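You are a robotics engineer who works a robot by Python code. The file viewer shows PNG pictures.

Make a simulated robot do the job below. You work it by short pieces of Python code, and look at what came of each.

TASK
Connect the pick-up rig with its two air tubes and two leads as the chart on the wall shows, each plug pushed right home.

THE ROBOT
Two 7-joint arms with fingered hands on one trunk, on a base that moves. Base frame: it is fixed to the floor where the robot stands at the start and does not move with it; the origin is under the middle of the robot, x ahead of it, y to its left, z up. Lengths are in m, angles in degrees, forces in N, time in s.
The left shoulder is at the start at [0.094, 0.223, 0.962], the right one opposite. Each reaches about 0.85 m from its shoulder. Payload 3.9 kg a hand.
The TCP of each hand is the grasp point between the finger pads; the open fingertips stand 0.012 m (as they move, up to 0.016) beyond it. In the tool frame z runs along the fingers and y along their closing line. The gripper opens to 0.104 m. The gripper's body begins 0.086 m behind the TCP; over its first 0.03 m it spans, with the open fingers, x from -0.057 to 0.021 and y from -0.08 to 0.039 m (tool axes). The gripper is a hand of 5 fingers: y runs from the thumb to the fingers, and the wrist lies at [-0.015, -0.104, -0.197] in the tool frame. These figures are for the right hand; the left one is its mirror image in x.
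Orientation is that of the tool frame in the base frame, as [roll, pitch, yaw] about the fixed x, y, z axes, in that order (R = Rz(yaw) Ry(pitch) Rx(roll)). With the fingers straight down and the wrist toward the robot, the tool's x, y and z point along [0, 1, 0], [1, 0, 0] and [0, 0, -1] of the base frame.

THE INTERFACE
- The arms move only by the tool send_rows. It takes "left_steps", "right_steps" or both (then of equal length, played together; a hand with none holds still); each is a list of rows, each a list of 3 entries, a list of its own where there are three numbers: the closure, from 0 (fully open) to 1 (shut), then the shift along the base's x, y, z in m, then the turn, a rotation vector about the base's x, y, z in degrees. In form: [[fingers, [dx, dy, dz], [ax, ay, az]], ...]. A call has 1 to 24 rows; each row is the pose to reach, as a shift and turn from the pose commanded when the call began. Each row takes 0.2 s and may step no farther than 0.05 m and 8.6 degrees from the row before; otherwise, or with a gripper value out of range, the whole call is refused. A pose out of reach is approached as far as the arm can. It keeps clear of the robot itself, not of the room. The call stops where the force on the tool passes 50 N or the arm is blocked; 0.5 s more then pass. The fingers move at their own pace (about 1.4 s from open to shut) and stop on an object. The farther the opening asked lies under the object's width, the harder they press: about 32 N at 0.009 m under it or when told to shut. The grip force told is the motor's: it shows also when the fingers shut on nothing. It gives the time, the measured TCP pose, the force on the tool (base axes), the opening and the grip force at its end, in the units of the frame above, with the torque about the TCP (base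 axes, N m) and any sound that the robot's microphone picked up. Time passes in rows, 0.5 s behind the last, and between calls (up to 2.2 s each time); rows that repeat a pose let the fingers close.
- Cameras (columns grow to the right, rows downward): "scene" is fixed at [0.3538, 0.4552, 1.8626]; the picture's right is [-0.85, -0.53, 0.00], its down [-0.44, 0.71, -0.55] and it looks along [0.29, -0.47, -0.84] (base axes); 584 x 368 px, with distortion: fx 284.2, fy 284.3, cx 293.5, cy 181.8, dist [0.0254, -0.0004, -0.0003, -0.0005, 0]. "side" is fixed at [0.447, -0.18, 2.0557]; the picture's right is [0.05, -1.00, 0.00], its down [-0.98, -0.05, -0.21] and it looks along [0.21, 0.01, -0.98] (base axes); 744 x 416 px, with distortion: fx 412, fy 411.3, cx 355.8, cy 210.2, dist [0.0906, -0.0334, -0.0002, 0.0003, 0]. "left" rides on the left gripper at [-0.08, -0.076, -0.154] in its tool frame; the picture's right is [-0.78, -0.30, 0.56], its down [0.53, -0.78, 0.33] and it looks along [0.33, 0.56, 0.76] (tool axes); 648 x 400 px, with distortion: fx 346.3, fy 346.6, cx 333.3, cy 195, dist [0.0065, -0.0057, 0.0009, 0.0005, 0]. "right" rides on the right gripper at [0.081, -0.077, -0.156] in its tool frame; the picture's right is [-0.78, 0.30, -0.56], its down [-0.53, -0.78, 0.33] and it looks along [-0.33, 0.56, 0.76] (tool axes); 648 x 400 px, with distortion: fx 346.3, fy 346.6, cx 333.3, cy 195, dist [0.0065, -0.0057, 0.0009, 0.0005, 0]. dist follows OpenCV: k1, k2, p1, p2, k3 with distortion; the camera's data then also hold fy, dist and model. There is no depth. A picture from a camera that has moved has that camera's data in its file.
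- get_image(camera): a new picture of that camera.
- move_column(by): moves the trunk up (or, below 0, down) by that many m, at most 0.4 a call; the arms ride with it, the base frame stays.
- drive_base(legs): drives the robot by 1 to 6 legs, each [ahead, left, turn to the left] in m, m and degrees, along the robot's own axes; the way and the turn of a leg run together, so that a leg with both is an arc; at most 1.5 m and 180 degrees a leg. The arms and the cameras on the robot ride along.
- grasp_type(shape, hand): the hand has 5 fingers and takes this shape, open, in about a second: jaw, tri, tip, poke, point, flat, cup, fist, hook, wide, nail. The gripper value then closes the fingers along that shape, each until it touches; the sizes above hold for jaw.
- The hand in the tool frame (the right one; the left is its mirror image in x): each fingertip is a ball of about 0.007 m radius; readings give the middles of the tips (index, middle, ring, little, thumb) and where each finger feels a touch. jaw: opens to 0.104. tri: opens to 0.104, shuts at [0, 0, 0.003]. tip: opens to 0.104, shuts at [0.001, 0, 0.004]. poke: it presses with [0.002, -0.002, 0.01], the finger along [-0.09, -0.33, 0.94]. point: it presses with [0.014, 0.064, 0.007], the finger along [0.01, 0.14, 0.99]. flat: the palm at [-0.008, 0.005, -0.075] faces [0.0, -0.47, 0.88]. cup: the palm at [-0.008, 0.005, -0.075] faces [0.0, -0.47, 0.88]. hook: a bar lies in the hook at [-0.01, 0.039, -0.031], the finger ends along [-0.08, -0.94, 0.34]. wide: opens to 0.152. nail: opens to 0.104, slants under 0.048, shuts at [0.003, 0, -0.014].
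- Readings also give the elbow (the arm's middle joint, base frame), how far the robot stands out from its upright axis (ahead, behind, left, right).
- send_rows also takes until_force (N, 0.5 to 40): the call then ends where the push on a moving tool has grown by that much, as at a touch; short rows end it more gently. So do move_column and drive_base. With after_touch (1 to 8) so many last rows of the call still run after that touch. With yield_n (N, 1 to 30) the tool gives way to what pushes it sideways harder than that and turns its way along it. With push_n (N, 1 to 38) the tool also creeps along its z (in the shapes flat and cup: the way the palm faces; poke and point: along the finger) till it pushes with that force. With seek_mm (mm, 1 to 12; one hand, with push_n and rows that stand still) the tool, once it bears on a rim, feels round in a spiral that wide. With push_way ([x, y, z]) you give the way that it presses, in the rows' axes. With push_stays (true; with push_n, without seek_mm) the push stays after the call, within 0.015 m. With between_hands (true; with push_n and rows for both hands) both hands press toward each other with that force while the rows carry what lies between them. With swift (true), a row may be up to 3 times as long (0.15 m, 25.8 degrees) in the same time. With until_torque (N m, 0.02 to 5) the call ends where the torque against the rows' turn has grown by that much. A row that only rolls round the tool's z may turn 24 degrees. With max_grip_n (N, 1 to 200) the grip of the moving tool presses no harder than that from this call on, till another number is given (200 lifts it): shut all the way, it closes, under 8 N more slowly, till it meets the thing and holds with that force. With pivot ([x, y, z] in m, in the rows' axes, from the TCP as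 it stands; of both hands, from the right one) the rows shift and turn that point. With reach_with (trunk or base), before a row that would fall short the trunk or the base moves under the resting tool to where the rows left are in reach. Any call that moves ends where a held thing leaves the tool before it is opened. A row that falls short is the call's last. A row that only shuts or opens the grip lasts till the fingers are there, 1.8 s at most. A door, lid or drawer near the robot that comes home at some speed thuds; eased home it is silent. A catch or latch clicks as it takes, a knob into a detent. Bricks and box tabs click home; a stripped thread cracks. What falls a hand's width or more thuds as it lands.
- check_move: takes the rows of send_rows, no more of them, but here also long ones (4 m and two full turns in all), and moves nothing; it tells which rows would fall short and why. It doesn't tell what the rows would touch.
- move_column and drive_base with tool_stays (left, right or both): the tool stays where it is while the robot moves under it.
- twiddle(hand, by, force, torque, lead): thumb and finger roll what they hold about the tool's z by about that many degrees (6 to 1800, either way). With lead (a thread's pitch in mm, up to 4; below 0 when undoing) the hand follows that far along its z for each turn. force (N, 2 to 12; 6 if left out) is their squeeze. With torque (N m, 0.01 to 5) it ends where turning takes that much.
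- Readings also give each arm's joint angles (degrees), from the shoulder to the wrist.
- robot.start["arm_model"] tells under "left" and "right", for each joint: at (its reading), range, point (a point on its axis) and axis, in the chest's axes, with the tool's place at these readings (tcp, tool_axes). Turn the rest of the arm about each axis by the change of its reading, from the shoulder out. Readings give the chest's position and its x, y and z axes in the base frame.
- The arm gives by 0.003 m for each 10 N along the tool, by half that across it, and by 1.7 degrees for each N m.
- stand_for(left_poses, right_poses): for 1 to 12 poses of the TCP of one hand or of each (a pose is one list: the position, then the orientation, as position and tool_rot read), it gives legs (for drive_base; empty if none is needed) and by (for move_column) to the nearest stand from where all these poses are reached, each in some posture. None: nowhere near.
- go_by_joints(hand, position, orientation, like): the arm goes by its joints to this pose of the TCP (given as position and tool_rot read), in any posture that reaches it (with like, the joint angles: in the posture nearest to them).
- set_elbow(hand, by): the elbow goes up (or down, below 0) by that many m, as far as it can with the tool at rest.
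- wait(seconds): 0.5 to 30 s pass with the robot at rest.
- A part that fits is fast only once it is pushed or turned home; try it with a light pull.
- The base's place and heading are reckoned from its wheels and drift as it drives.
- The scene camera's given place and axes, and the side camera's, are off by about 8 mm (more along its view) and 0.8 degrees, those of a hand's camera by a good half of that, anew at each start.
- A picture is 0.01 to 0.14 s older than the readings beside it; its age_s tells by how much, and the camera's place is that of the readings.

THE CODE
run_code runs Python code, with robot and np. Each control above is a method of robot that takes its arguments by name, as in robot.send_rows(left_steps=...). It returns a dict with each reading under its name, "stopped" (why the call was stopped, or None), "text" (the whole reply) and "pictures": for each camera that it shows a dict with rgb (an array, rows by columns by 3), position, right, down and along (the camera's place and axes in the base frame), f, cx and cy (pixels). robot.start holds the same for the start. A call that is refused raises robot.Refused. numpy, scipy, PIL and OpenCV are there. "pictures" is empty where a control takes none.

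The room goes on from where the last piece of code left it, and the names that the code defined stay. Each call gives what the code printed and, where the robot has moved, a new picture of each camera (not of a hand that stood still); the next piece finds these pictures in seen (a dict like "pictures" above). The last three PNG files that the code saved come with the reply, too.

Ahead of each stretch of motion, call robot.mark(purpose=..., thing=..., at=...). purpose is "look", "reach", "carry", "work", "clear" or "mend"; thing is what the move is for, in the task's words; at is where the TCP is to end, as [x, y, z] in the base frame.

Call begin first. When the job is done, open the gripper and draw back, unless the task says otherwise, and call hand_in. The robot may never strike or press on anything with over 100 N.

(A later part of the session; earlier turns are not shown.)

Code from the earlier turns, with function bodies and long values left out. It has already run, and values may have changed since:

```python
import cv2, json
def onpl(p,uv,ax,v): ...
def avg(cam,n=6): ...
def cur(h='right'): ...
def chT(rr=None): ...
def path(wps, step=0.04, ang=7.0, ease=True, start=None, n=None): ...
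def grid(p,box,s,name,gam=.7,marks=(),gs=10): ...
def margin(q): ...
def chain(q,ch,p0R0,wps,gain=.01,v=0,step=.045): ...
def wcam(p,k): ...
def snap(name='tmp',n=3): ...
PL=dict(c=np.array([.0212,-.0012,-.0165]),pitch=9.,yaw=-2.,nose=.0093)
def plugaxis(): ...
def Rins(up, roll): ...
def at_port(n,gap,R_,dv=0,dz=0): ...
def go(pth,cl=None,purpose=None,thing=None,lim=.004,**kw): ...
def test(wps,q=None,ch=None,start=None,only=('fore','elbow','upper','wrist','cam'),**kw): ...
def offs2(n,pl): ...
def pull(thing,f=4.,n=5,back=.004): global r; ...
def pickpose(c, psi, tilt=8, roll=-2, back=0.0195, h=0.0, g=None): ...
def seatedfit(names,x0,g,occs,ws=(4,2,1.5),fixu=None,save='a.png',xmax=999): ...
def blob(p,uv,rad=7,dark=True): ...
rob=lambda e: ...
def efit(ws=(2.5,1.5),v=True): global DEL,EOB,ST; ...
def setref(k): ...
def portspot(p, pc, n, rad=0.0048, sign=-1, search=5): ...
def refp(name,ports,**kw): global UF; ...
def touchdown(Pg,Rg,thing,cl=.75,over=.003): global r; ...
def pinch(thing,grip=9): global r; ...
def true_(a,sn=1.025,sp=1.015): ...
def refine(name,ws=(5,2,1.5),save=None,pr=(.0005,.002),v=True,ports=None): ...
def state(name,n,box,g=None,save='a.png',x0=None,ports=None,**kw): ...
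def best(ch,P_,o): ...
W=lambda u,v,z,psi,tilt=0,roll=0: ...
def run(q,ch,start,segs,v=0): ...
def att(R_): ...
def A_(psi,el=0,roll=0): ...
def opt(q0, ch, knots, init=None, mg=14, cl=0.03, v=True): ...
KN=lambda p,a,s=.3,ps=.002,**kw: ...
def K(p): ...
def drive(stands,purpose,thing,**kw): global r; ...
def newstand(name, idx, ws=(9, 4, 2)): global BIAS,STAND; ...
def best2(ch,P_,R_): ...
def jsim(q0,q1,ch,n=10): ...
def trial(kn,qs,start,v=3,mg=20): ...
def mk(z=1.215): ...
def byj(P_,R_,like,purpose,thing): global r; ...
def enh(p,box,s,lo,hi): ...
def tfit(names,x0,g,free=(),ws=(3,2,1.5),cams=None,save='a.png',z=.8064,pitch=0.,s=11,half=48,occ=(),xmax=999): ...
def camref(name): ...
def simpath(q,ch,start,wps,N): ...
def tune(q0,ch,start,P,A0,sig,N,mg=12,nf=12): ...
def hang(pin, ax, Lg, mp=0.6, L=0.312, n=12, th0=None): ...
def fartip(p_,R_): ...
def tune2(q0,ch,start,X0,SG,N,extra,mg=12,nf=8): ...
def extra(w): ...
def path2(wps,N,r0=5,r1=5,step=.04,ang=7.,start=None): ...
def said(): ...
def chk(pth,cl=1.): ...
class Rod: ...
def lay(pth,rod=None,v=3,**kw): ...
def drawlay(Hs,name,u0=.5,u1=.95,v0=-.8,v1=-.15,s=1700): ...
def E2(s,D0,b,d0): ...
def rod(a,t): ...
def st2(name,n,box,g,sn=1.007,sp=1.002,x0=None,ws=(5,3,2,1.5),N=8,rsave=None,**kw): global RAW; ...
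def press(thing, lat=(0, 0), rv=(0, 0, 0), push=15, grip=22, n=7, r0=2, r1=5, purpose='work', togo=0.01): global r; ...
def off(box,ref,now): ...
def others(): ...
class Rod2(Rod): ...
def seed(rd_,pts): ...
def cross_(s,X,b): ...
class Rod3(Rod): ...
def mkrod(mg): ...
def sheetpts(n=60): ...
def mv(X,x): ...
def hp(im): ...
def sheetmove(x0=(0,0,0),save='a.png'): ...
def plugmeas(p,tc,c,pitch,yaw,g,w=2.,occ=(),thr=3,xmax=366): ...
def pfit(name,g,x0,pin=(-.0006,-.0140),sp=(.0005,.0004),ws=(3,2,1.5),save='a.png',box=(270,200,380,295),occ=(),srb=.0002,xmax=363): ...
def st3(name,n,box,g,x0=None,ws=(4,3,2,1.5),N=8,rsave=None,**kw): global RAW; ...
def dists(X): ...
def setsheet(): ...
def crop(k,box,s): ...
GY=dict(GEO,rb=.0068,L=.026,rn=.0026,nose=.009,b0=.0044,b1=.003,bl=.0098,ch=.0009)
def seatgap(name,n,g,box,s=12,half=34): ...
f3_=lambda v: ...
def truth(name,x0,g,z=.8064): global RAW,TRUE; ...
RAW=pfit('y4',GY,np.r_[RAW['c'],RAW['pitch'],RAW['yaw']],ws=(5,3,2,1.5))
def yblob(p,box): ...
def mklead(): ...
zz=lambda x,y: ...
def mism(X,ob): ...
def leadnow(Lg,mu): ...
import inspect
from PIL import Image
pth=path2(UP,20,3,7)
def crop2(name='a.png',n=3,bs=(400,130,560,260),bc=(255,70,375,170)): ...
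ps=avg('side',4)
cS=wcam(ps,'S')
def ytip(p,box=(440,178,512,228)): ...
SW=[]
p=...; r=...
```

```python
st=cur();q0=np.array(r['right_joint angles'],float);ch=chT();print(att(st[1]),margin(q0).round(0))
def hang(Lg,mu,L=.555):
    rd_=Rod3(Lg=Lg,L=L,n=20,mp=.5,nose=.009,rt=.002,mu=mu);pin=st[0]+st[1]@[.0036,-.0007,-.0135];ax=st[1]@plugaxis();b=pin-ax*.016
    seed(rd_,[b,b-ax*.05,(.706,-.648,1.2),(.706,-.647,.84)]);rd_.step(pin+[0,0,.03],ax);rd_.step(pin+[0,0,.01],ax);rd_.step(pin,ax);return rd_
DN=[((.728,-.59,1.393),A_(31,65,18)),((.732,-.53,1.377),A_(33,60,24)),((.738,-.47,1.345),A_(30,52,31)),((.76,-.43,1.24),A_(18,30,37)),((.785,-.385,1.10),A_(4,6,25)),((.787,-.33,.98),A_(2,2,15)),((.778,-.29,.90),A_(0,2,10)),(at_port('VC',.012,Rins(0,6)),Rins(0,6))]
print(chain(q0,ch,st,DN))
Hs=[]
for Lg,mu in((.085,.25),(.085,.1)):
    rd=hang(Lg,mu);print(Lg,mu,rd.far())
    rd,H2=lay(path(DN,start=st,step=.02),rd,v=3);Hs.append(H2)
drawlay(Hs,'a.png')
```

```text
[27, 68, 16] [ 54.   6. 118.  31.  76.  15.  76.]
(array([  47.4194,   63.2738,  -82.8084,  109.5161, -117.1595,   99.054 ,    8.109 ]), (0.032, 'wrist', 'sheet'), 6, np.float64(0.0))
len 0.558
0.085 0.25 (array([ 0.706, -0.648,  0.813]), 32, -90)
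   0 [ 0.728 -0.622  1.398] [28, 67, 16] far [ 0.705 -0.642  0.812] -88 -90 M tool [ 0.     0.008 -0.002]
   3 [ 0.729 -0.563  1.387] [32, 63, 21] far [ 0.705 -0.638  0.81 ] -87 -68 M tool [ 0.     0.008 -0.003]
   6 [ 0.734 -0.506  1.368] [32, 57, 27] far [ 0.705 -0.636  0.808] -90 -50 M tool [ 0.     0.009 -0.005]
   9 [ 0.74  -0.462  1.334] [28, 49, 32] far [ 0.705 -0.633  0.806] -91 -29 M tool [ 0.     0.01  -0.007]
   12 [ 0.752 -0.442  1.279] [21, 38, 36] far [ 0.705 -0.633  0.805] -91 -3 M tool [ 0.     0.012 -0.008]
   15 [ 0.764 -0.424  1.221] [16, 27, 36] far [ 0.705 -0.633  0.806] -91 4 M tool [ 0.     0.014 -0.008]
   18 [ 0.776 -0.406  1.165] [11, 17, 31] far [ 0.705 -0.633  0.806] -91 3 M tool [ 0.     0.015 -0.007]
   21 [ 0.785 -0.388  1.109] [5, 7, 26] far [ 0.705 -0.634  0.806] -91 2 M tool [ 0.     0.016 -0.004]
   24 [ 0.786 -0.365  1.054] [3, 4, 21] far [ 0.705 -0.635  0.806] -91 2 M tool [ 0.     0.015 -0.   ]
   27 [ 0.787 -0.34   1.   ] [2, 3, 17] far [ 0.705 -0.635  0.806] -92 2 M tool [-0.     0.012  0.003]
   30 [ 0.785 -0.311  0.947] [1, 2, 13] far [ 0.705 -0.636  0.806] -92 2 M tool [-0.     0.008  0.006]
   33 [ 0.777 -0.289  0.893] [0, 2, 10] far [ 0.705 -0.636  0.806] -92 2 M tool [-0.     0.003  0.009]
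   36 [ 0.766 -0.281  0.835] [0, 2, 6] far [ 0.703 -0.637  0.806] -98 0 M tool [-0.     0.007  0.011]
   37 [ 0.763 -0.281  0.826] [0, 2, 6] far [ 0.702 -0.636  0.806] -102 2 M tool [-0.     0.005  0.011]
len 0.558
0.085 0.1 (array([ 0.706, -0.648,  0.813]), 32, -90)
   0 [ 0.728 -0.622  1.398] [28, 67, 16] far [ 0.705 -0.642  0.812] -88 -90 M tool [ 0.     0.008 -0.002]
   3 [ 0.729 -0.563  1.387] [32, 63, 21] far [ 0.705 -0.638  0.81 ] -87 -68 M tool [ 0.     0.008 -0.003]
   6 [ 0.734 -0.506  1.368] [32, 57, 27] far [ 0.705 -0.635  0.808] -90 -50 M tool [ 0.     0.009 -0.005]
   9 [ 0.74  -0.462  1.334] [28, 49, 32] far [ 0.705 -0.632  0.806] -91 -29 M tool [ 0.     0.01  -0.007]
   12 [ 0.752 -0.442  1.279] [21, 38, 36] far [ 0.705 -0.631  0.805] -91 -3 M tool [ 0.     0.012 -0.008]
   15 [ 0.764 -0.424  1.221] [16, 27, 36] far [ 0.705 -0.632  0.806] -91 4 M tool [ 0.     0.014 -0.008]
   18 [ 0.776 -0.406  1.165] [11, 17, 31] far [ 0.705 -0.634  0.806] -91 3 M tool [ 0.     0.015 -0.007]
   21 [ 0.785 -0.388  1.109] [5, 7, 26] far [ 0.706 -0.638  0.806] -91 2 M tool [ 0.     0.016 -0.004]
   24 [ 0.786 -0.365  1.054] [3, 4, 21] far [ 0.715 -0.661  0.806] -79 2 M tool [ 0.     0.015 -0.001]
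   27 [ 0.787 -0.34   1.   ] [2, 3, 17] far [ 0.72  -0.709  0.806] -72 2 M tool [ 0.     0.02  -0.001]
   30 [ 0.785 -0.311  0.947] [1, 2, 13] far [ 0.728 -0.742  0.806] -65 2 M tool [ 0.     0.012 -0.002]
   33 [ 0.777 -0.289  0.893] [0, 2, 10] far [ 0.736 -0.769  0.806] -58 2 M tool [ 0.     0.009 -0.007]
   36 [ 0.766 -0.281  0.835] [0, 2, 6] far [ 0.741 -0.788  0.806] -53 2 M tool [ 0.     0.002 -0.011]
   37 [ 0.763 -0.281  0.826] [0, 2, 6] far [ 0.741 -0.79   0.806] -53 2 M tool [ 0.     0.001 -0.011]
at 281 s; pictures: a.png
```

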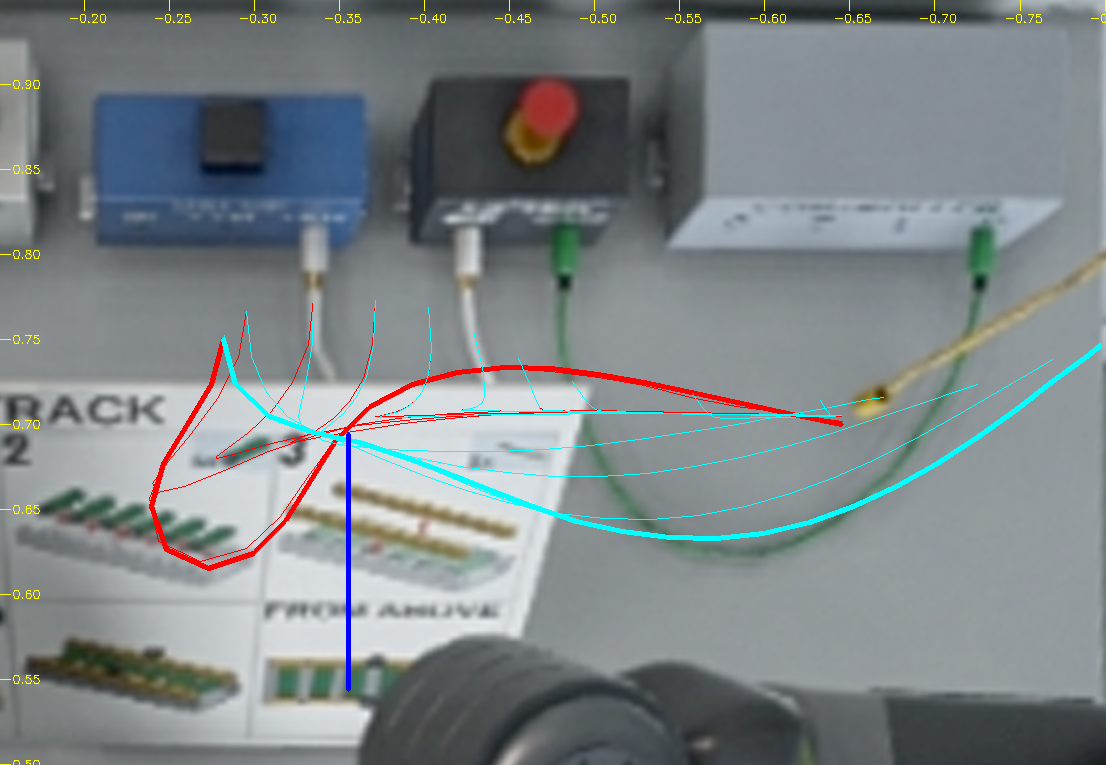

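```python
DN=[((.732,-.575,1.396),A_(31,65,18)),((.74,-.50,1.380),A_(33,60,24)),((.75,-.435,1.345),A_(30,52,31)),((.772,-.38,1.24),A_(18,30,35)),((.79,-.31,1.10),A_(6,8,24)),((.79,-.255,.98),A_(2,2,15)),((.778,-.265,.90),A_(0,2,10)),(at_port('VC',.012,Rins(0,6)),Rins(0,6))]
print(chain(q0,ch,st,DN,v=2))
Hs=[]
for Lg,mu in((.085,.25),(.085,.1),(.1,.15)):
    rd=hang(Lg,mu);print(Lg,mu,rd.far())
    rd,H2=lay(path(DN,start=st,step=.02),rd,v=4);Hs.append(H2)
drawlay(Hs,'a.png')
```

```text
0 [ 0.73 -0.61  1.4 ] [115. 140. -29. 116. -86. 100. -93.] [ 0.47 -0.69  1.17] (0.201, 'upper', 'sheet')
   2 [ 0.74 -0.52  1.39] [112. 136. -31. 124. -78. 100. -83.] [ 0.49 -0.69  1.19] (0.201, 'upper', 'sheet')
   4 [ 0.75 -0.44  1.35] [106. 132. -36. 131. -75.  97. -70.] [ 0.51 -0.69  1.22] (0.202, 'upper', 'sheet')
   6 [ 0.76 -0.4   1.29] [ 95. 129. -42. 137. -77.  97. -55.] [ 0.53 -0.69  1.26] (0.191, 'cam', 'wall')
   8 [ 0.78 -0.37  1.21] [ 81. 121. -47. 139. -82.  97. -38.] [ 0.58 -0.68  1.3 ] (0.139, 'cam', 'wall')
   10 [ 0.79 -0.33  1.14] [ 66. 104. -49. 137. -89. 104. -18.] [ 0.67 -0.63  1.3 ] (0.093, 'cam', 'wall')
   12 [ 0.79 -0.28  1.06] [ 56.  85. -53. 130. -97. 111.  -5.] [ 0.73 -0.56  1.25] (0.068, 'cam', 'wall')
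   14 [ 0.79 -0.26  0.97] [  51.   72.  -60.  121. -105.  112.    1.] [ 0.76 -0.51  1.2 ] (0.055, 'cam', 'wall')
   16 [ 0.78 -0.27  0.89] [  43.   66.  -67.  115. -114.  107.    4.] [ 0.76 -0.49  1.16] (0.045, 'wrist', 'sheet')
   18 [ 0.76 -0.28  0.83] [  38.   62.  -71.  110. -120.  103.    6.] [ 0.75 -0.48  1.14] (0.034, 'wrist', 'sheet')
(array([  38.3482,   62.3202,  -71.3909,  109.5158, -120.4819,  103.0607,    5.8641]), (0.032, 'wrist', 'sheet'), 2, np.float64(0.0))
len 0.558
0.085 0.25 (array([ 0.706, -0.648,  0.813]), 32, -90)
   0 [ 0.729 -0.622  1.399] [28, 67, 16] far [ 0.706 -0.641  0.813] -93 -90 M tool [ 0.     0.008 -0.002]
   4 [ 0.735 -0.542  1.391] [32, 63, 21] far [ 0.707 -0.615  0.81 ] -93 -76 M tool [ 0.     0.008 -0.003]
   8 [ 0.744 -0.466  1.366] [31, 56, 28] far [ 0.708 -0.61   0.809] -94 -51 M tool [ 0.     0.008 -0.005]
   12 [ 0.757 -0.413  1.314] [25, 45, 33] far [ 0.708 -0.607  0.805] -94 -21 M tool [ 0.     0.01  -0.008]
   16 [ 0.772 -0.38   1.24 ] [18, 30, 35] far [ 0.708 -0.607  0.806] -94 1 M tool [ 0.     0.013 -0.009]
   20 [ 0.784 -0.344  1.169] [12, 19, 30] far [ 0.708 -0.607  0.806] -94 3 M tool [ 0.     0.015 -0.008]
   24 [ 0.79  -0.309  1.098] [6, 8, 24] far [ 0.708 -0.607  0.806] -94 3 M tool [ 0.     0.016 -0.005]
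   28 [ 0.79  -0.268  1.026] [4, 4, 18] far [ 0.708 -0.608  0.806] -95 2 M tool [ 0.     0.014 -0.001]
   32 [ 0.788 -0.257  0.951] [1, 2, 13] far [ 0.708 -0.609  0.806] -95 2 M tool [-0.     0.01   0.005]
   36 [ 0.773 -0.27   0.873] [0, 2, 9] far [ 0.707 -0.61   0.806] -98 3 M tool [-0.     0.003  0.01 ]
   39 [ 0.763 -0.281  0.826] [0, 2, 6] far [ 0.707 -0.609  0.806] -99 2 M tool [-0.     0.006  0.012]
len 0.558
0.085 0.1 (array([ 0.706, -0.648,  0.813]), 32, -90)
   0 [ 0.729 -0.622  1.399] [28, 67, 16] far [ 0.706 -0.641  0.813] -93 -90 M tool [ 0.     0.008 -0.002]
   4 [ 0.735 -0.542  1.391] [32, 63, 21] far [ 0.707 -0.61   0.81 ] -92 -76 M tool [ 0.     0.008 -0.003]
   8 [ 0.744 -0.466  1.366] [31, 56, 28] far [ 0.708 -0.604  0.808] -94 -50 M tool [ 0.     0.009 -0.005]
   12 [ 0.757 -0.413  1.314] [25, 45, 33] far [ 0.708 -0.599  0.805] -94 -19 M tool [ 0.     0.01  -0.007]
   16 [ 0.772 -0.38   1.24 ] [18, 30, 35] far [ 0.708 -0.599  0.806] -94 2 M tool [ 0.     0.013 -0.009]
   20 [ 0.784 -0.344  1.169] [12, 19, 30] far [ 0.71  -0.604  0.806] -89 4 M tool [ 0.     0.016 -0.007]
   24 [ 0.79  -0.309  1.098] [6, 8, 24] far [ 0.709 -0.605  0.806] -89 3 M tool [ 0.     0.016 -0.005]
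   28 [ 0.79  -0.268  1.026] [4, 4, 18] far [ 0.713 -0.631  0.806] -81 2 M tool [ 0.     0.017 -0.003]
   32 [ 0.788 -0.257  0.951] [1, 2, 13] far [ 0.714 -0.659  0.806] -88 1 M tool [-0.     0.017  0.003]
   36 [ 0.773 -0.27   0.873] [0, 2, 9] far [ 0.722 -0.742  0.806] -94 2 M tool [-0.     0.01   0.004]
   39 [ 0.763 -0.281  0.826] [0, 2, 6] far [ 0.717 -0.753  0.806] -105 2 M tool [-0.     0.003  0.007]
len 0.558
0.1 0.15 (array([ 0.702, -0.65 ,  0.814]), 33, -90)
   0 [ 0.729 -0.622  1.399] [28, 67, 16] far [ 0.703 -0.643  0.814] -92 -90 M tool [ 0.     0.011 -0.003]
   4 [ 0.735 -0.542  1.391] [32, 63, 21] far [ 0.705 -0.608  0.81 ] -90 -78 M tool [ 0.     0.01  -0.004]
   8 [ 0.744 -0.466  1.366] [31, 56, 28] far [ 0.705 -0.604  0.808] -93 -53 M tool [ 0.     0.011 -0.006]
   12 [ 0.757 -0.413  1.314] [25, 45, 33] far [ 0.705 -0.601  0.805] -92 -23 M tool [ 0.     0.014 -0.009]
   16 [ 0.772 -0.38   1.24 ] [18, 30, 35] far [ 0.705 -0.601  0.805] -91 0 M tool [ 0.     0.017 -0.011]
   20 [ 0.784 -0.344  1.169] [12, 19, 30] far [ 0.706 -0.602  0.806] -90 3 M tool [ 0.     0.019 -0.009]
   24 [ 0.79  -0.309  1.098] [6, 8, 24] far [ 0.707 -0.605  0.806] -87 3 M tool [ 0.     0.02  -0.005]
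   28 [ 0.79  -0.268  1.026] [4, 4, 18] far [ 0.707 -0.607  0.806] -88 2 M tool [ 0.     0.018 -0.   ]
   32 [ 0.788 -0.257  0.951] [1, 2, 13] far [ 0.705 -0.659  0.806] -94 2 M tool [-0.     0.017  0.004]
   36 [ 0.773 -0.27   0.873] [0, 2, 9] far [ 0.722 -0.744  0.806] -93 2 M tool [-0.     0.01   0.004]
   39 [ 0.763 -0.281  0.826] [0, 2, 6] far [ 0.719 -0.746  0.806] -99 2 M tool [-0.     0.003  0.013]
at 281 s; pictures: a.png
```

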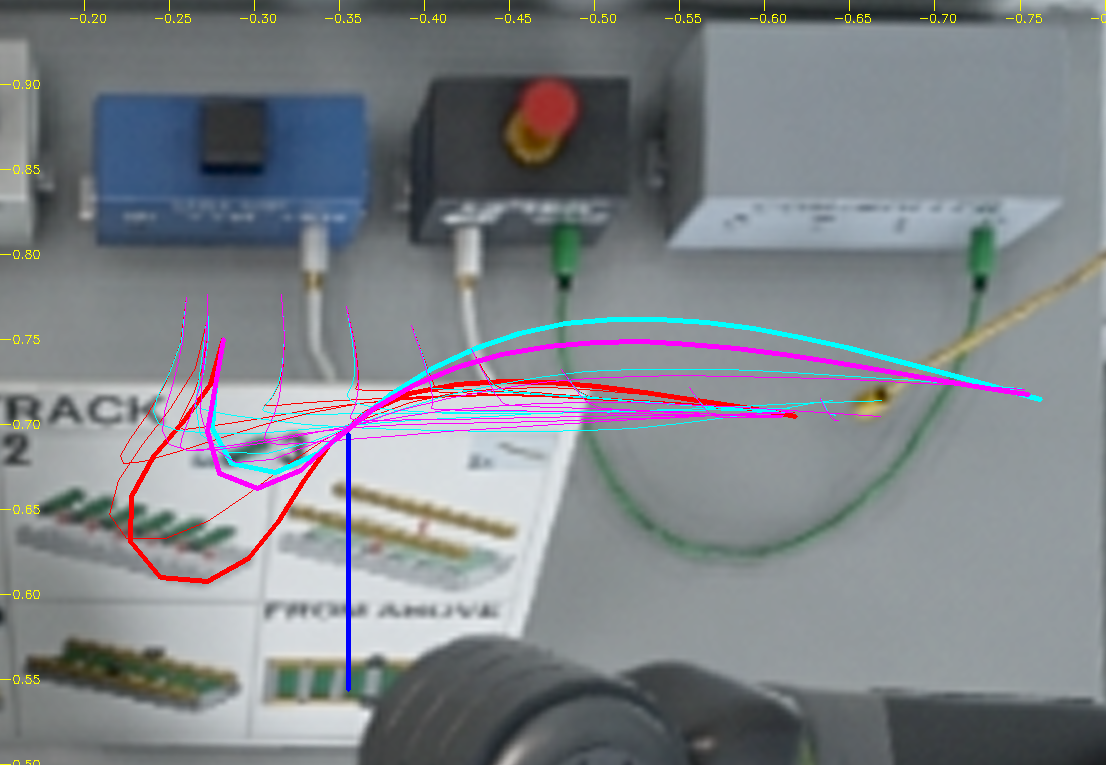

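```python
D1=[((.732,-.575,1.396),A_(31,65,18)),((.742,-.50,1.380),A_(31,60,24)),((.755,-.435,1.345),A_(28,52,31))]
cands={'L1':D1+[((.78,-.37,1.24),A_(14,30,35)),((.79,-.285,1.10),A_(0,8,26)),((.785,-.205,.98),A_(-8,2,18)),((.775,-.21,.91),A_(-10,2,14)),((.765,-.25,.86),A_(-5,2,10)),(at_port('VC',.012,Rins(0,6)),Rins(0,6))],
'L2':D1+[((.78,-.37,1.24),A_(14,30,35)),((.79,-.28,1.10),A_(0,8,26)),((.78,-.18,.97),A_(-8,2,18)),((.765,-.17,.89),A_(-12,2,14)),((.755,-.23,.85),A_(-8,2,10)),(at_port('VC',.012,Rins(0,6)),Rins(0,6))]}
Hs=[]
for k,DN in cands.items():
    print(k,chain(q0,ch,st,DN,v=3))
    for Lg,mu in((.085,.1),(.1,.15)):
        rd=hang(Lg,mu);print(Lg,mu)
        rd,H2=lay(path(DN,start=st,step=.02),rd,v=7);Hs.append(H2)
drawlay(Hs,'a.png',v1=-.05)
```

```text
0 [ 0.73 -0.61  1.4 ] [115. 140. -29. 116. -86. 100. -93.] [ 0.47 -0.69  1.17] (0.201, 'upper', 'sheet')
   3 [ 0.75 -0.48  1.37] [108. 134. -33. 128. -78.  99. -75.] [ 0.5  -0.69  1.21] (0.203, 'upper', 'sheet')
   6 [ 0.77 -0.4   1.29] [ 93. 127. -40. 137. -79.  97. -51.] [ 0.53 -0.69  1.27] (0.188, 'cam', 'wall')
   9 [ 0.79 -0.33  1.18] [ 70. 110. -44. 139. -86. 101. -20.] [ 0.64 -0.65  1.31] (0.116, 'cam', 'wall')
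   12 [ 0.79 -0.26  1.07] [ 55.  80. -48. 128. -95. 114.   5.] [ 0.75 -0.54  1.23] (0.068, 'cam', 'wall')
   15 [ 0.78 -0.21  0.95] [  51.   62.  -61.  114. -105.  112.   14.] [ 0.77 -0.46  1.17] (0.058, 'cam', 'wall')
   18 [ 0.76 -0.27  0.84] [  41.   62.  -71.  110. -118.  104.    8.] [ 0.75 -0.48  1.14] (0.032, 'wrist', 'sheet')
   19 [ 0.76 -0.28  0.83] [  39.   62.  -73.  110. -120.  103.    6.] [ 0.75 -0.48  1.14] (0.034, 'wrist', 'sheet')
L1 (array([  39.46  ,   62.4867,  -72.8019,  109.5155, -120.0472,  102.5579,    6.1646]), (0.032, 'wrist', 'sheet'), 0, np.float64(0.0))
len 0.558
0.085 0.1
   0 [ 0.729 -0.622  1.399] [28, 67, 16] far [ 0.706 -0.642  0.813] -92 -90 M tool [ 0.     0.008 -0.002]
   7 [ 0.744 -0.488  1.376] [30, 59, 25] far [ 0.708 -0.606  0.809] -95 -58 M tool [ 0.     0.008 -0.005]
   14 [ 0.772 -0.394  1.285] [19, 39, 34] far [ 0.709 -0.598  0.805] -96 -7 M tool [ 0.     0.011 -0.008]
   21 [ 0.787 -0.325  1.165] [7, 18, 31] far [ 0.709 -0.598  0.806] -94 3 M tool [ 0.     0.014 -0.008]
   28 [ 0.789 -0.243  1.05 ] [-3, 5, 23] far [ 0.71  -0.599  0.806] -94 2 M tool [ 0.     0.015 -0.006]
   35 [ 0.778 -0.208  0.925] [-10, 2, 15] far [ 0.706 -0.631  0.806] -97 2 M tool [ 0.     0.015 -0.   ]
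   42 [ 0.763 -0.281  0.826] [0, 2, 6] far [ 0.707 -0.642  0.806] -106 2 M tool [-0.     0.005  0.01 ]
len 0.558
0.1 0.15
   0 [ 0.729 -0.622  1.399] [28, 67, 16] far [ 0.703 -0.643  0.814] -92 -90 M tool [ 0.     0.011 -0.003]
   7 [ 0.744 -0.488  1.376] [30, 59, 25] far [ 0.705 -0.606  0.809] -93 -60 M tool [ 0.     0.011 -0.006]
   14 [ 0.772 -0.394  1.285] [19, 39, 34] far [ 0.705 -0.601  0.805] -94 -12 M tool [ 0.     0.015 -0.01 ]
   21 [ 0.787 -0.325  1.165] [7, 18, 31] far [ 0.706 -0.602  0.806] -91 3 M tool [ 0.     0.019 -0.011]
   28 [ 0.789 -0.243  1.05 ] [-3, 5, 23] far [ 0.709 -0.604  0.806] -85 2 M tool [ 0.     0.019 -0.007]
   35 [ 0.778 -0.208  0.925] [-10, 2, 15] far [ 0.706 -0.606  0.806] -93 2 M tool [-0.     0.012  0.002]
   42 [ 0.763 -0.281  0.826] [0, 2, 6] far [ 0.706 -0.605  0.806] -104 2 M tool [-0.001  0.012  0.016]
   0 [ 0.73 -0.61  1.4 ] [115. 140. -29. 116. -86. 100. -93.] [ 0.47 -0.69  1.17] (0.201, 'upper', 'sheet')
   3 [ 0.74 -0.49  1.37] [109. 135. -32. 128. -78.  99. -76.] [ 0.5  -0.69  1.21] (0.202, 'upper', 'sheet')
   6 [ 0.77 -0.4   1.3 ] [ 94. 128. -39. 137. -79.  97. -53.] [ 0.53 -0.69  1.26] (0.195, 'cam', 'wall')
   9 [ 0.78 -0.34  1.19] [ 73. 113. -44. 139. -85. 100. -24.] [ 0.62 -0.66  1.31] (0.124, 'cam', 'wall')
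   12 [ 0.79 -0.27  1.09] [ 56.  84. -45. 130. -93. 113.   2.] [ 0.74 -0.56  1.25] (0.072, 'cam', 'wall')
   15 [ 0.78 -0.19  0.99] [  58.   61.  -63.  115. -102.  114.   14.] [ 0.78 -0.45  1.18] (0.062, 'cam', 'wall')
   18 [ 0.76 -0.18  0.87] [  50.   53.  -71.  105. -110.  107.   18.] [ 0.77 -0.42  1.13] (0.038, 'wrist', 'sheet')
   21 [ 0.76 -0.28  0.83] [  43.   63.  -77.  110. -119.  101.    7.] [ 0.75 -0.48  1.15] (0.034, 'wrist', 'sheet')
L2 (array([  42.9919,   62.9204,  -77.2595,  109.5154, -118.7231,  100.9868,    7.068 ]), (0.029, 'wrist', 'sheet'), 0, np.float64(0.0))
len 0.558
0.085 0.1
   0 [ 0.729 -0.622  1.399] [28, 67, 16] far [ 0.706 -0.641  0.813] -93 -90 M tool [ 0.     0.008 -0.002]
   7 [ 0.744 -0.485  1.375] [30, 58, 26] far [ 0.708 -0.606  0.809] -95 -57 M tool [ 0.     0.008 -0.005]
   14 [ 0.773 -0.392  1.281] [18, 38, 34] far [ 0.709 -0.598  0.805] -96 -5 M tool [ 0.     0.012 -0.008]
   21 [ 0.788 -0.32   1.16 ] [6, 17, 30] far [ 0.709 -0.598  0.806] -94 3 M tool [ 0.     0.015 -0.008]
   28 [ 0.788 -0.233  1.048] [-3, 5, 23] far [ 0.71  -0.599  0.806] -94 2 M tool [ 0.     0.015 -0.006]
   35 [ 0.773 -0.173  0.926] [-10, 2, 16] far [ 0.712 -0.605  0.806] -92 2 M tool [ 0.     0.011 -0.002]
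   42 [ 0.757 -0.255  0.838] [-4, 2, 8] far [ 0.713 -0.61   0.806] -108 2 M tool [-0.     0.005  0.007]
   44 [ 0.763 -0.281  0.826] [0, 2, 6] far [ 0.714 -0.61   0.806] -108 2 M tool [-0.     0.006  0.01 ]
len 0.558
0.1 0.15
   0 [ 0.729 -0.622  1.399] [28, 67, 16] far [ 0.703 -0.643  0.814] -92 -90 M tool [ 0.     0.011 -0.003]
   7 [ 0.744 -0.485  1.375] [30, 58, 26] far [ 0.705 -0.605  0.809] -93 -59 M tool [ 0.     0.011 -0.006]
   14 [ 0.773 -0.392  1.281] [18, 38, 34] far [ 0.705 -0.601  0.804] -94 -11 M tool [ 0.     0.015 -0.01 ]
   21 [ 0.788 -0.32   1.16 ] [6, 17, 30] far [ 0.706 -0.601  0.806] -91 3 M tool [ 0.     0.019 -0.01 ]
   28 [ 0.788 -0.233  1.048] [-3, 5, 23] far [ 0.707 -0.602  0.806] -90 1 M tool [ 0.     0.019 -0.009]
   35 [ 0.773 -0.173  0.926] [-10, 2, 16] far [ 0.707 -0.604  0.806] -91 3 M tool [ 0.     0.025 -0.001]
   42 [ 0.757 -0.255  0.838] [-4, 2, 8] far [ 0.705 -0.604  0.806] -105 2 M tool [-0.     0.017  0.011]
   44 [ 0.763 -0.281  0.826] [0, 2, 6] far [ 0.705 -0.603  0.806] -108 1 M tool [-0.001  0.007  0.016]
at 281 s; pictures: a.png
```

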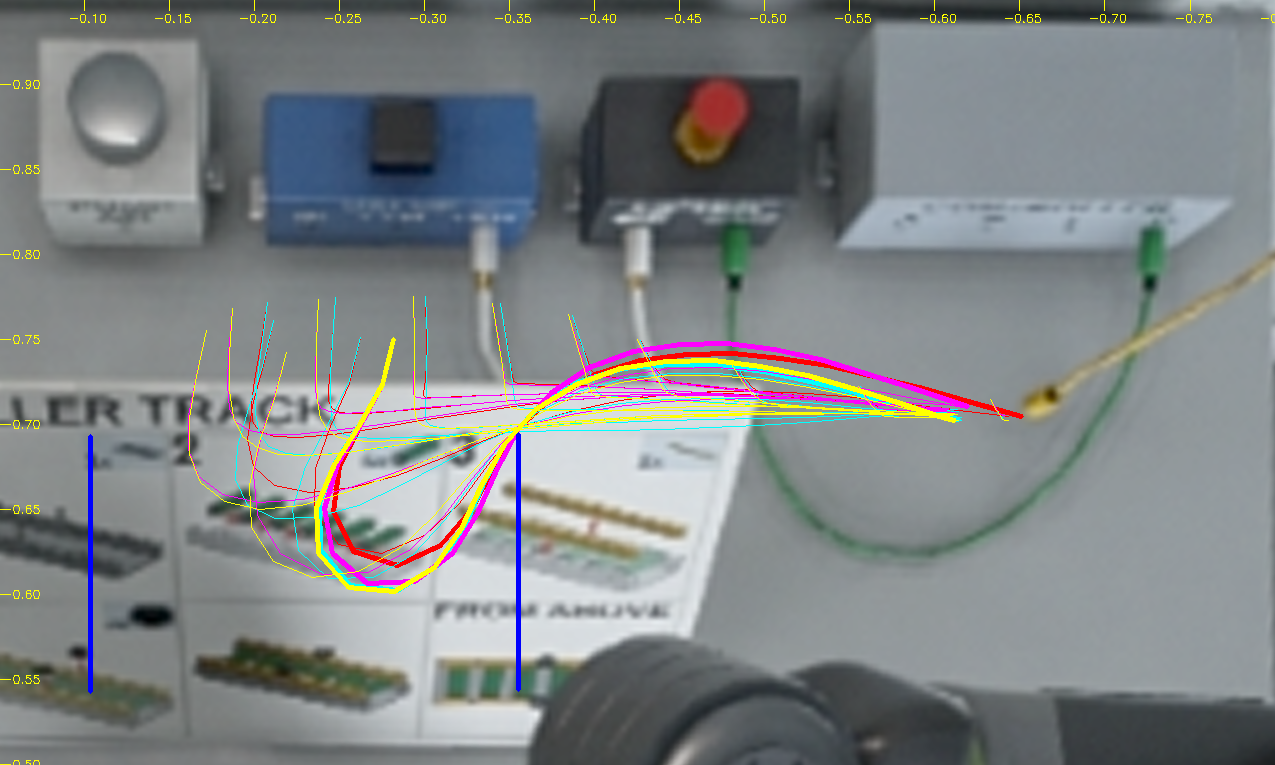

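```python
import itertools
res=[]
for ps_,el_,ro_ in itertools.product((-8,0,10),(0,10),(-8,0,10)):
    DN=D1+[((.785,-.37,1.24),A_(14+ps_*.5,30+el_*.5,35+ro_*.5)),((.795,-.28,1.10),A_(0+ps_,8+el_,26+ro_)),((.783,-.185,.97),A_(-8+ps_,2+el_*.7,18+ro_)),((.765,-.175,.89),A_(-12+ps_*.7,2+el_*.3,14+ro_*.5)),((.755,-.23,.85),A_(-6,2,10)),(at_port('VC',.012,Rins(0,6)),Rins(0,6))]
    o=chain(q0,ch,st,DN);print(ps_,el_,ro_,o[0].round(0),o[1:])
```

```text
-8 0 -8 [  91.   54. -139.  110. -101.   75.   16.] ((0.027, 'wrist', 'sheet'), 0, np.float64(0.0))
-8 0 0 [  43.   63.  -78.  110. -119.  101.    7.] ((0.027, 'wrist', 'sheet'), 0, np.float64(0.0))
-8 0 10 [  44.   63.  -79.  110. -118.  100.    7.] ((0.027, 'wrist', 'sheet'), 5, np.float64(0.0))
-8 10 -8 [  93.   52. -143.  110. -100.   72.   17.] ((0.026, 'wrist', 'sheet'), 0, np.float64(0.0))
-8 10 0 [  49.   63.  -85.  110. -117.   98.    8.] ((0.026, 'wrist', 'sheet'), 0, np.float64(0.0))
-8 10 10 [  46.   63.  -81.  110. -118.  100.    8.] ((0.026, 'wrist', 'sheet'), 0, np.float64(0.0))
0 0 -8 [-66. 147.   5. 115. -84.  44.  15.] ((0.031, 'wrist', 'sheet'), 0, np.float64(0.039))
0 0 0 [  42.   63.  -76.  110. -119.  101.    7.] ((0.026, 'wrist', 'sheet'), 0, np.float64(0.0))
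0 0 10 [  45.   63.  -80.  110. -118.  100.    8.] ((0.026, 'wrist', 'sheet'), 6, np.float64(0.0))
0 10 -8 [-66. 147.   5. 115. -84.  44.  15.] ((0.031, 'wrist', 'sheet'), 0, np.float64(0.039))
0 10 0 [  44.   63.  -79.  110. -118.  100.    7.] ((0.026, 'wrist', 'sheet'), 0, np.float64(0.0))
0 10 10 [  48.   63.  -83.  110. -117.   99.    8.] ((0.025, 'wrist', 'sheet'), 1, np.float64(0.0))
10 0 -8 [  69.   62. -109.  110. -110.   89.   12.] ((0.026, 'wrist', 'sheet'), 0, np.float64(0.0))
10 0 0 [  40.   63.  -73.  110. -120.  102.    6.] ((0.026, 'wrist', 'sheet'), 1, np.float64(0.0))
10 0 10 [  47.   63.  -82.  110. -117.   99.    8.] ((0.026, 'wrist', 'sheet'), 7, np.float64(0.0))
10 10 -8 [  60.   63.  -99.  110. -113.   94.   11.] ((0.025, 'wrist', 'sheet'), 0, np.float64(0.0))
10 10 0 [  42.   63.  -76.  110. -119.  101.    7.] ((0.025, 'wrist', 'sheet'), 1, np.float64(0.0))
10 10 10 [  50.   63.  -86.  110. -116.   98.    9.] ((0.025, 'wrist', 'sheet'), 2, np.float64(0.0))
at 281 s; pictures: none, as the robot has not moved
```

```python
Da=D1+[((.785,-.37,1.24),A_(14,30,40)),((.795,-.28,1.10),A_(2,8,36))]
Db=[((.783,-.19,.975),A_(-6,2,28)),((.762,-.178,.895),A_(-10,2,19)),((.752,-.23,.852),A_(-6,2,11)),(at_port('VC',.012,Rins(0,6)),Rins(0,6))]
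test(Da+Db)
rd=hang(.085,.1);rd,H2=lay(path(Da+Db,start=st,step=.02),rd,v=7)
pth=path2(Da,24,6,3);chk(pth)
print([(p_.round(3).tolist()) for p_,_ in pth[::3]])
```

```text
rows 24 q [  45.   63.  -80.  110. -118.  100.    8.] el [ 0.76 -0.48  1.15] (0.022, 'wrist', 'sheet') (0.022, 'wrist', 'sheet') miss 0.000
len 0.558
   0 [ 0.729 -0.622  1.399] [28, 67, 16] far [ 0.706 -0.642  0.813] -93 -90 M tool [ 0.     0.008 -0.002]
   7 [ 0.744 -0.487  1.375] [30, 59, 25] far [ 0.708 -0.606  0.809] -95 -58 M tool [ 0.     0.008 -0.005]
   14 [ 0.775 -0.394  1.284] [18, 39, 38] far [ 0.709 -0.598  0.805] -97 -7 M tool [ 0.     0.011 -0.009]
   21 [ 0.792 -0.323  1.166] [8, 18, 38] far [ 0.709 -0.598  0.806] -96 3 M tool [ 0.     0.013 -0.01 ]
   28 [ 0.793 -0.241  1.053] [-1, 6, 33] far [ 0.71  -0.599  0.806] -96 2 M tool [ 0.     0.014 -0.008]
   35 [ 0.773 -0.182  0.932] [-8, 2, 23] far [ 0.713 -0.607  0.806] -94 2 M tool [ 0.     0.011 -0.003]
   42 [ 0.755 -0.255  0.838] [-3, 2, 8] far [ 0.713 -0.609  0.806] -103 2 M tool [-0.     0.006  0.008]
   44 [ 0.763 -0.281  0.826] [0, 2, 6] far [ 0.714 -0.609  0.806] -104 2 M tool [-0.     0.006  0.01 ]
   max step 0.028 turn 4.6
   check: every row is in reach
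right fingertips at the last pose, as now bent (base frame): [[0.816, -0.24, 1.105], [0.799, -0.259, 1.147], [0.783, -0.263, 1.151], [0.771, -0.265, 1.154], [0.812, -0.223, 1.119]]
[[0.729, -0.63, 1.4], [0.73, -0.597, 1.398], [0.738, -0.528, 1.388], [0.75, -0.454, 1.359], [0.768, -0.407, 1.308], [0.784, -0.373, 1.244], [0.791, -0.332, 1.18], [0.795, -0.29, 1.116]]
at 281 s; pictures: scene, side
```

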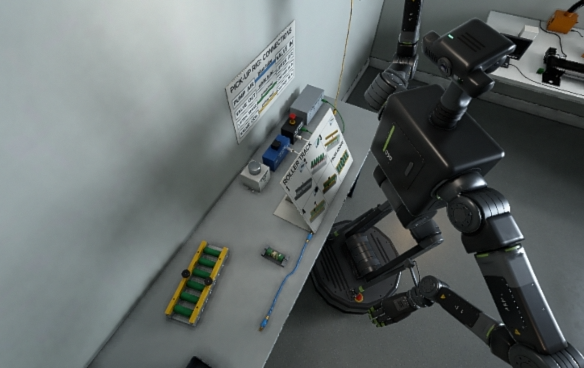

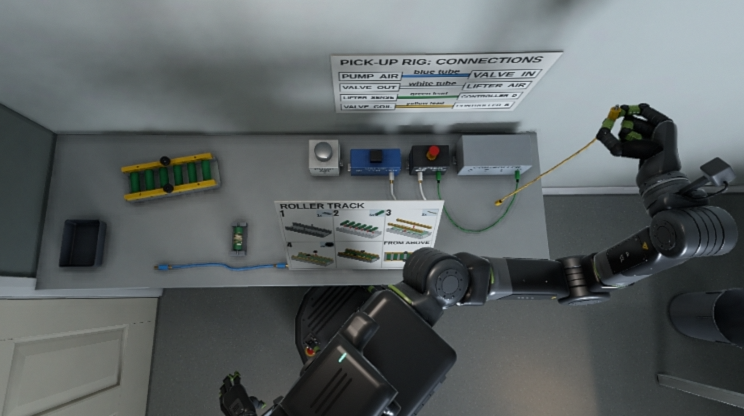

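```python
Da=[((.732,-.585,1.393),A_(31,65,18)),((.742,-.51,1.374),A_(31,60,24)),((.755,-.442,1.338),A_(27,51,32)),((.775,-.395,1.275),A_(18,37,38))]
print(chain(q0,ch,st,Da))
pth=path2(Da,20,6,5);go(pth,[1.]*len(pth),'carry','yellow lead');crop2()
```

```text
(array([ 94.3386, 127.8098, -45.1544, 135.7605, -78.4023,  95.3949, -52.1992]), (0.172, 'cam', 'wall'), 7, np.float64(0.0))
   max step 0.021 turn 3.5
t 285.8 stopped None | pos [0.7978, -0.3398, 1.2757] T [ 0.7742 -0.3906  1.2757] rot [-142.0, -37.2, 22.3] F [-0.5, 0.1, 0.0] w 0.0078 13.9 q [95.2, 128.0, -44.9, 135.4, -77.8, 95.8, -53.2] el [0.5767, -0.6453, 1.2585] chest [0.2957, -0.2218, 1.2614]
    right_touch : [[0.0029, 0.0065, -0.0132], None, None, None, [0.0039, -0.0067, -0.0141]]
    right joints allow a turn about the tool's z of : [220.0, -100.0]
   now [ 0.7749 -0.394   1.2757] aim [ 0.775 -0.395  1.275] elbow [ 0.53 -0.69  1.26] (0.204, 'upper', 'sheet')
at 286 s; pictures: scene, right, side, a.png
```

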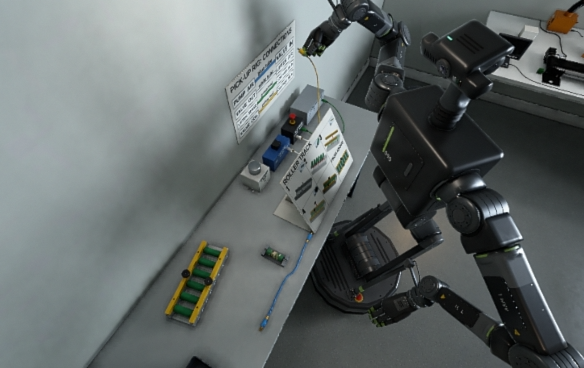

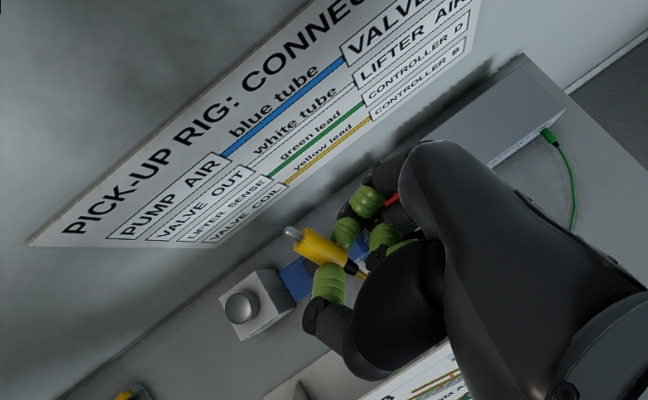

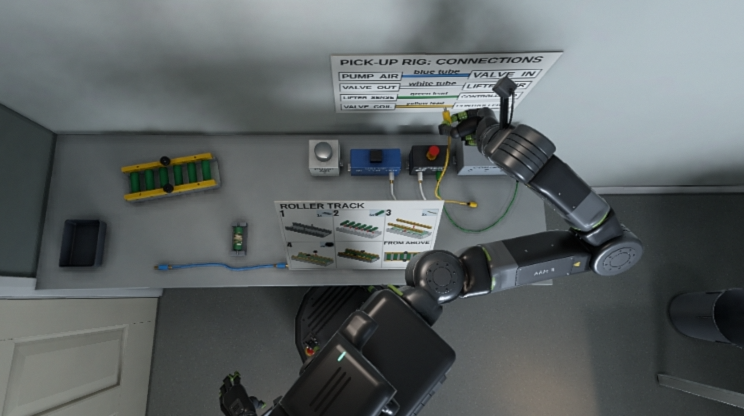

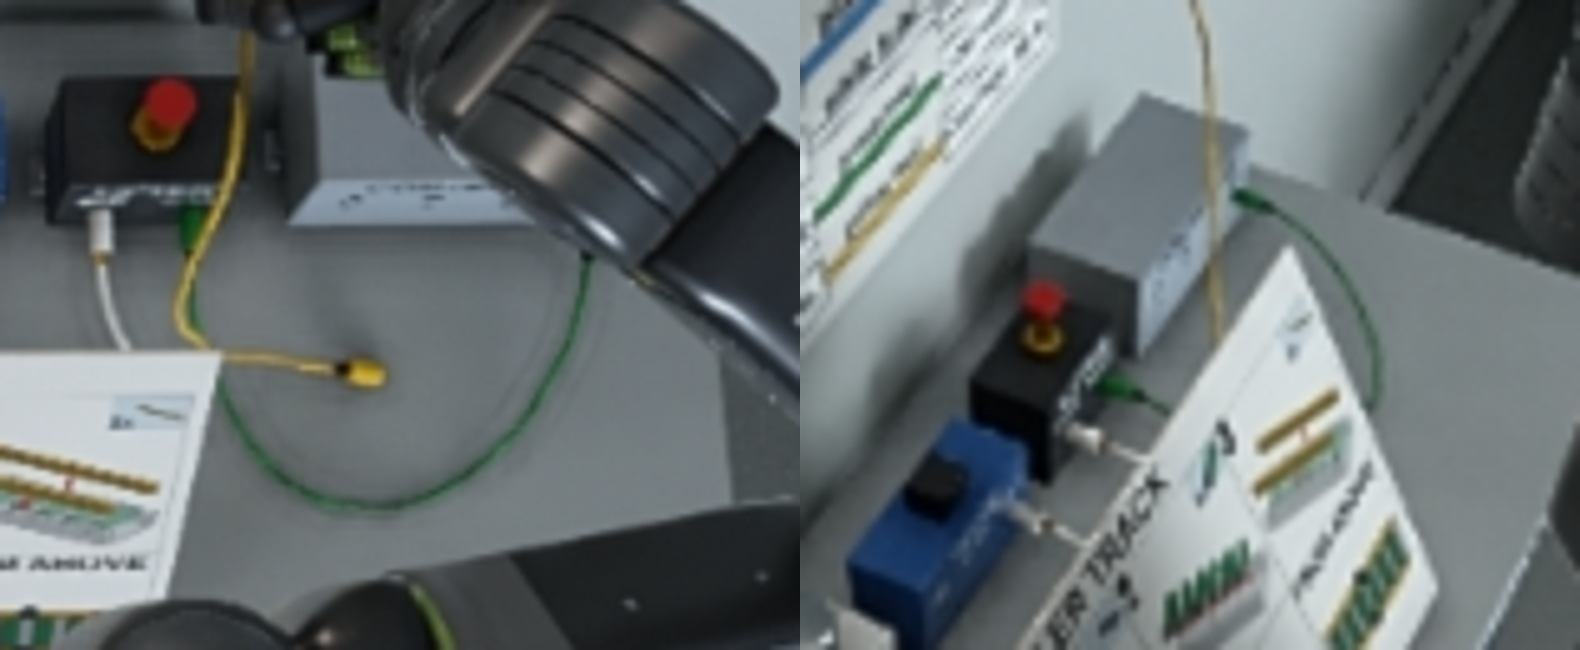

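```python
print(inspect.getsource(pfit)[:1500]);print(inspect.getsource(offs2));print(PL)
snap('y5',8);RAW2=pfit('y5',GY,np.r_[RAW['c'],RAW['pitch'],RAW['yaw']],ws=(4,3,2,1.5));print(RAW,RAW2)
cS=wcam(avg('side',4),'S');grid(avg('side',4),(455,185,495,220),20,'b.png',gs=5)
```

```text
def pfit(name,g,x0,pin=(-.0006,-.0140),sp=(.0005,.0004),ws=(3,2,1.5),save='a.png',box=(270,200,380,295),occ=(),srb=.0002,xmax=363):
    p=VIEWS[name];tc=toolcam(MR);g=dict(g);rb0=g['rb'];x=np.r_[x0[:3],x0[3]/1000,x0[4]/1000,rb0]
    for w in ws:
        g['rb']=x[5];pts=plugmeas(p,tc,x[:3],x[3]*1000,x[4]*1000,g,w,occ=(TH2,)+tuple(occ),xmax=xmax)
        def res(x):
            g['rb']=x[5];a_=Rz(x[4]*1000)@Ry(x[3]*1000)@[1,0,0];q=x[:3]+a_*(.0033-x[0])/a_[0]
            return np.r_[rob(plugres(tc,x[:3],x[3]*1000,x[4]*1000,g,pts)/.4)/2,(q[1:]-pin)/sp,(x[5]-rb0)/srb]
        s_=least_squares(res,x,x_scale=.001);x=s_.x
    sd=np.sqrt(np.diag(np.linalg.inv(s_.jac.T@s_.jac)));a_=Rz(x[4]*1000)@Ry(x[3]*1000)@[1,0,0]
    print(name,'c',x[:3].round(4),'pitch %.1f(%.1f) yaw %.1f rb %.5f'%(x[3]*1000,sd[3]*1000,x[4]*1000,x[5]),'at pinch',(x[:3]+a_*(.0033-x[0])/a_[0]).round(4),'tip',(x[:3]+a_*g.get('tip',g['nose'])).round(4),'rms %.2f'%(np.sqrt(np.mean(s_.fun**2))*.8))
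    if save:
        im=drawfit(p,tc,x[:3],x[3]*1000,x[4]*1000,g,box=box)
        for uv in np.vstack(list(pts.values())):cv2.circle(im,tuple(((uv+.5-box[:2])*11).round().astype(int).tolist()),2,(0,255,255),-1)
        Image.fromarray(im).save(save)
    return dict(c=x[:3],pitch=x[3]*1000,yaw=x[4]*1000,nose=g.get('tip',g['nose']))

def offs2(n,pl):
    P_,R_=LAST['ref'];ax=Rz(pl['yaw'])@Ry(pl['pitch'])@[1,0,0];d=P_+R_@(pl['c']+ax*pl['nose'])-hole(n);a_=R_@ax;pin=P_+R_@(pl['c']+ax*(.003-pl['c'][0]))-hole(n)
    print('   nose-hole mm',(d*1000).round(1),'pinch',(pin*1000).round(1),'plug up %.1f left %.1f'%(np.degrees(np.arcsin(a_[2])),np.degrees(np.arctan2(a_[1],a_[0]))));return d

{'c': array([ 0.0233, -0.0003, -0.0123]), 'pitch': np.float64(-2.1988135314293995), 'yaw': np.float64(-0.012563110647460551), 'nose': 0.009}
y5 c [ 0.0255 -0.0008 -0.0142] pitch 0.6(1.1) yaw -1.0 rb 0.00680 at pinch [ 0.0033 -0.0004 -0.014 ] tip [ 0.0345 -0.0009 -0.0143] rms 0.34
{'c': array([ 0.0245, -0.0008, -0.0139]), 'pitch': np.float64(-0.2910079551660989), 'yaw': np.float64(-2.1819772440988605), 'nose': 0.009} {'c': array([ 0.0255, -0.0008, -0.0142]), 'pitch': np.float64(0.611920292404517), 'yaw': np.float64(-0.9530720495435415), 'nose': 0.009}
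at 286 s; pictures: a.png, b.png
```

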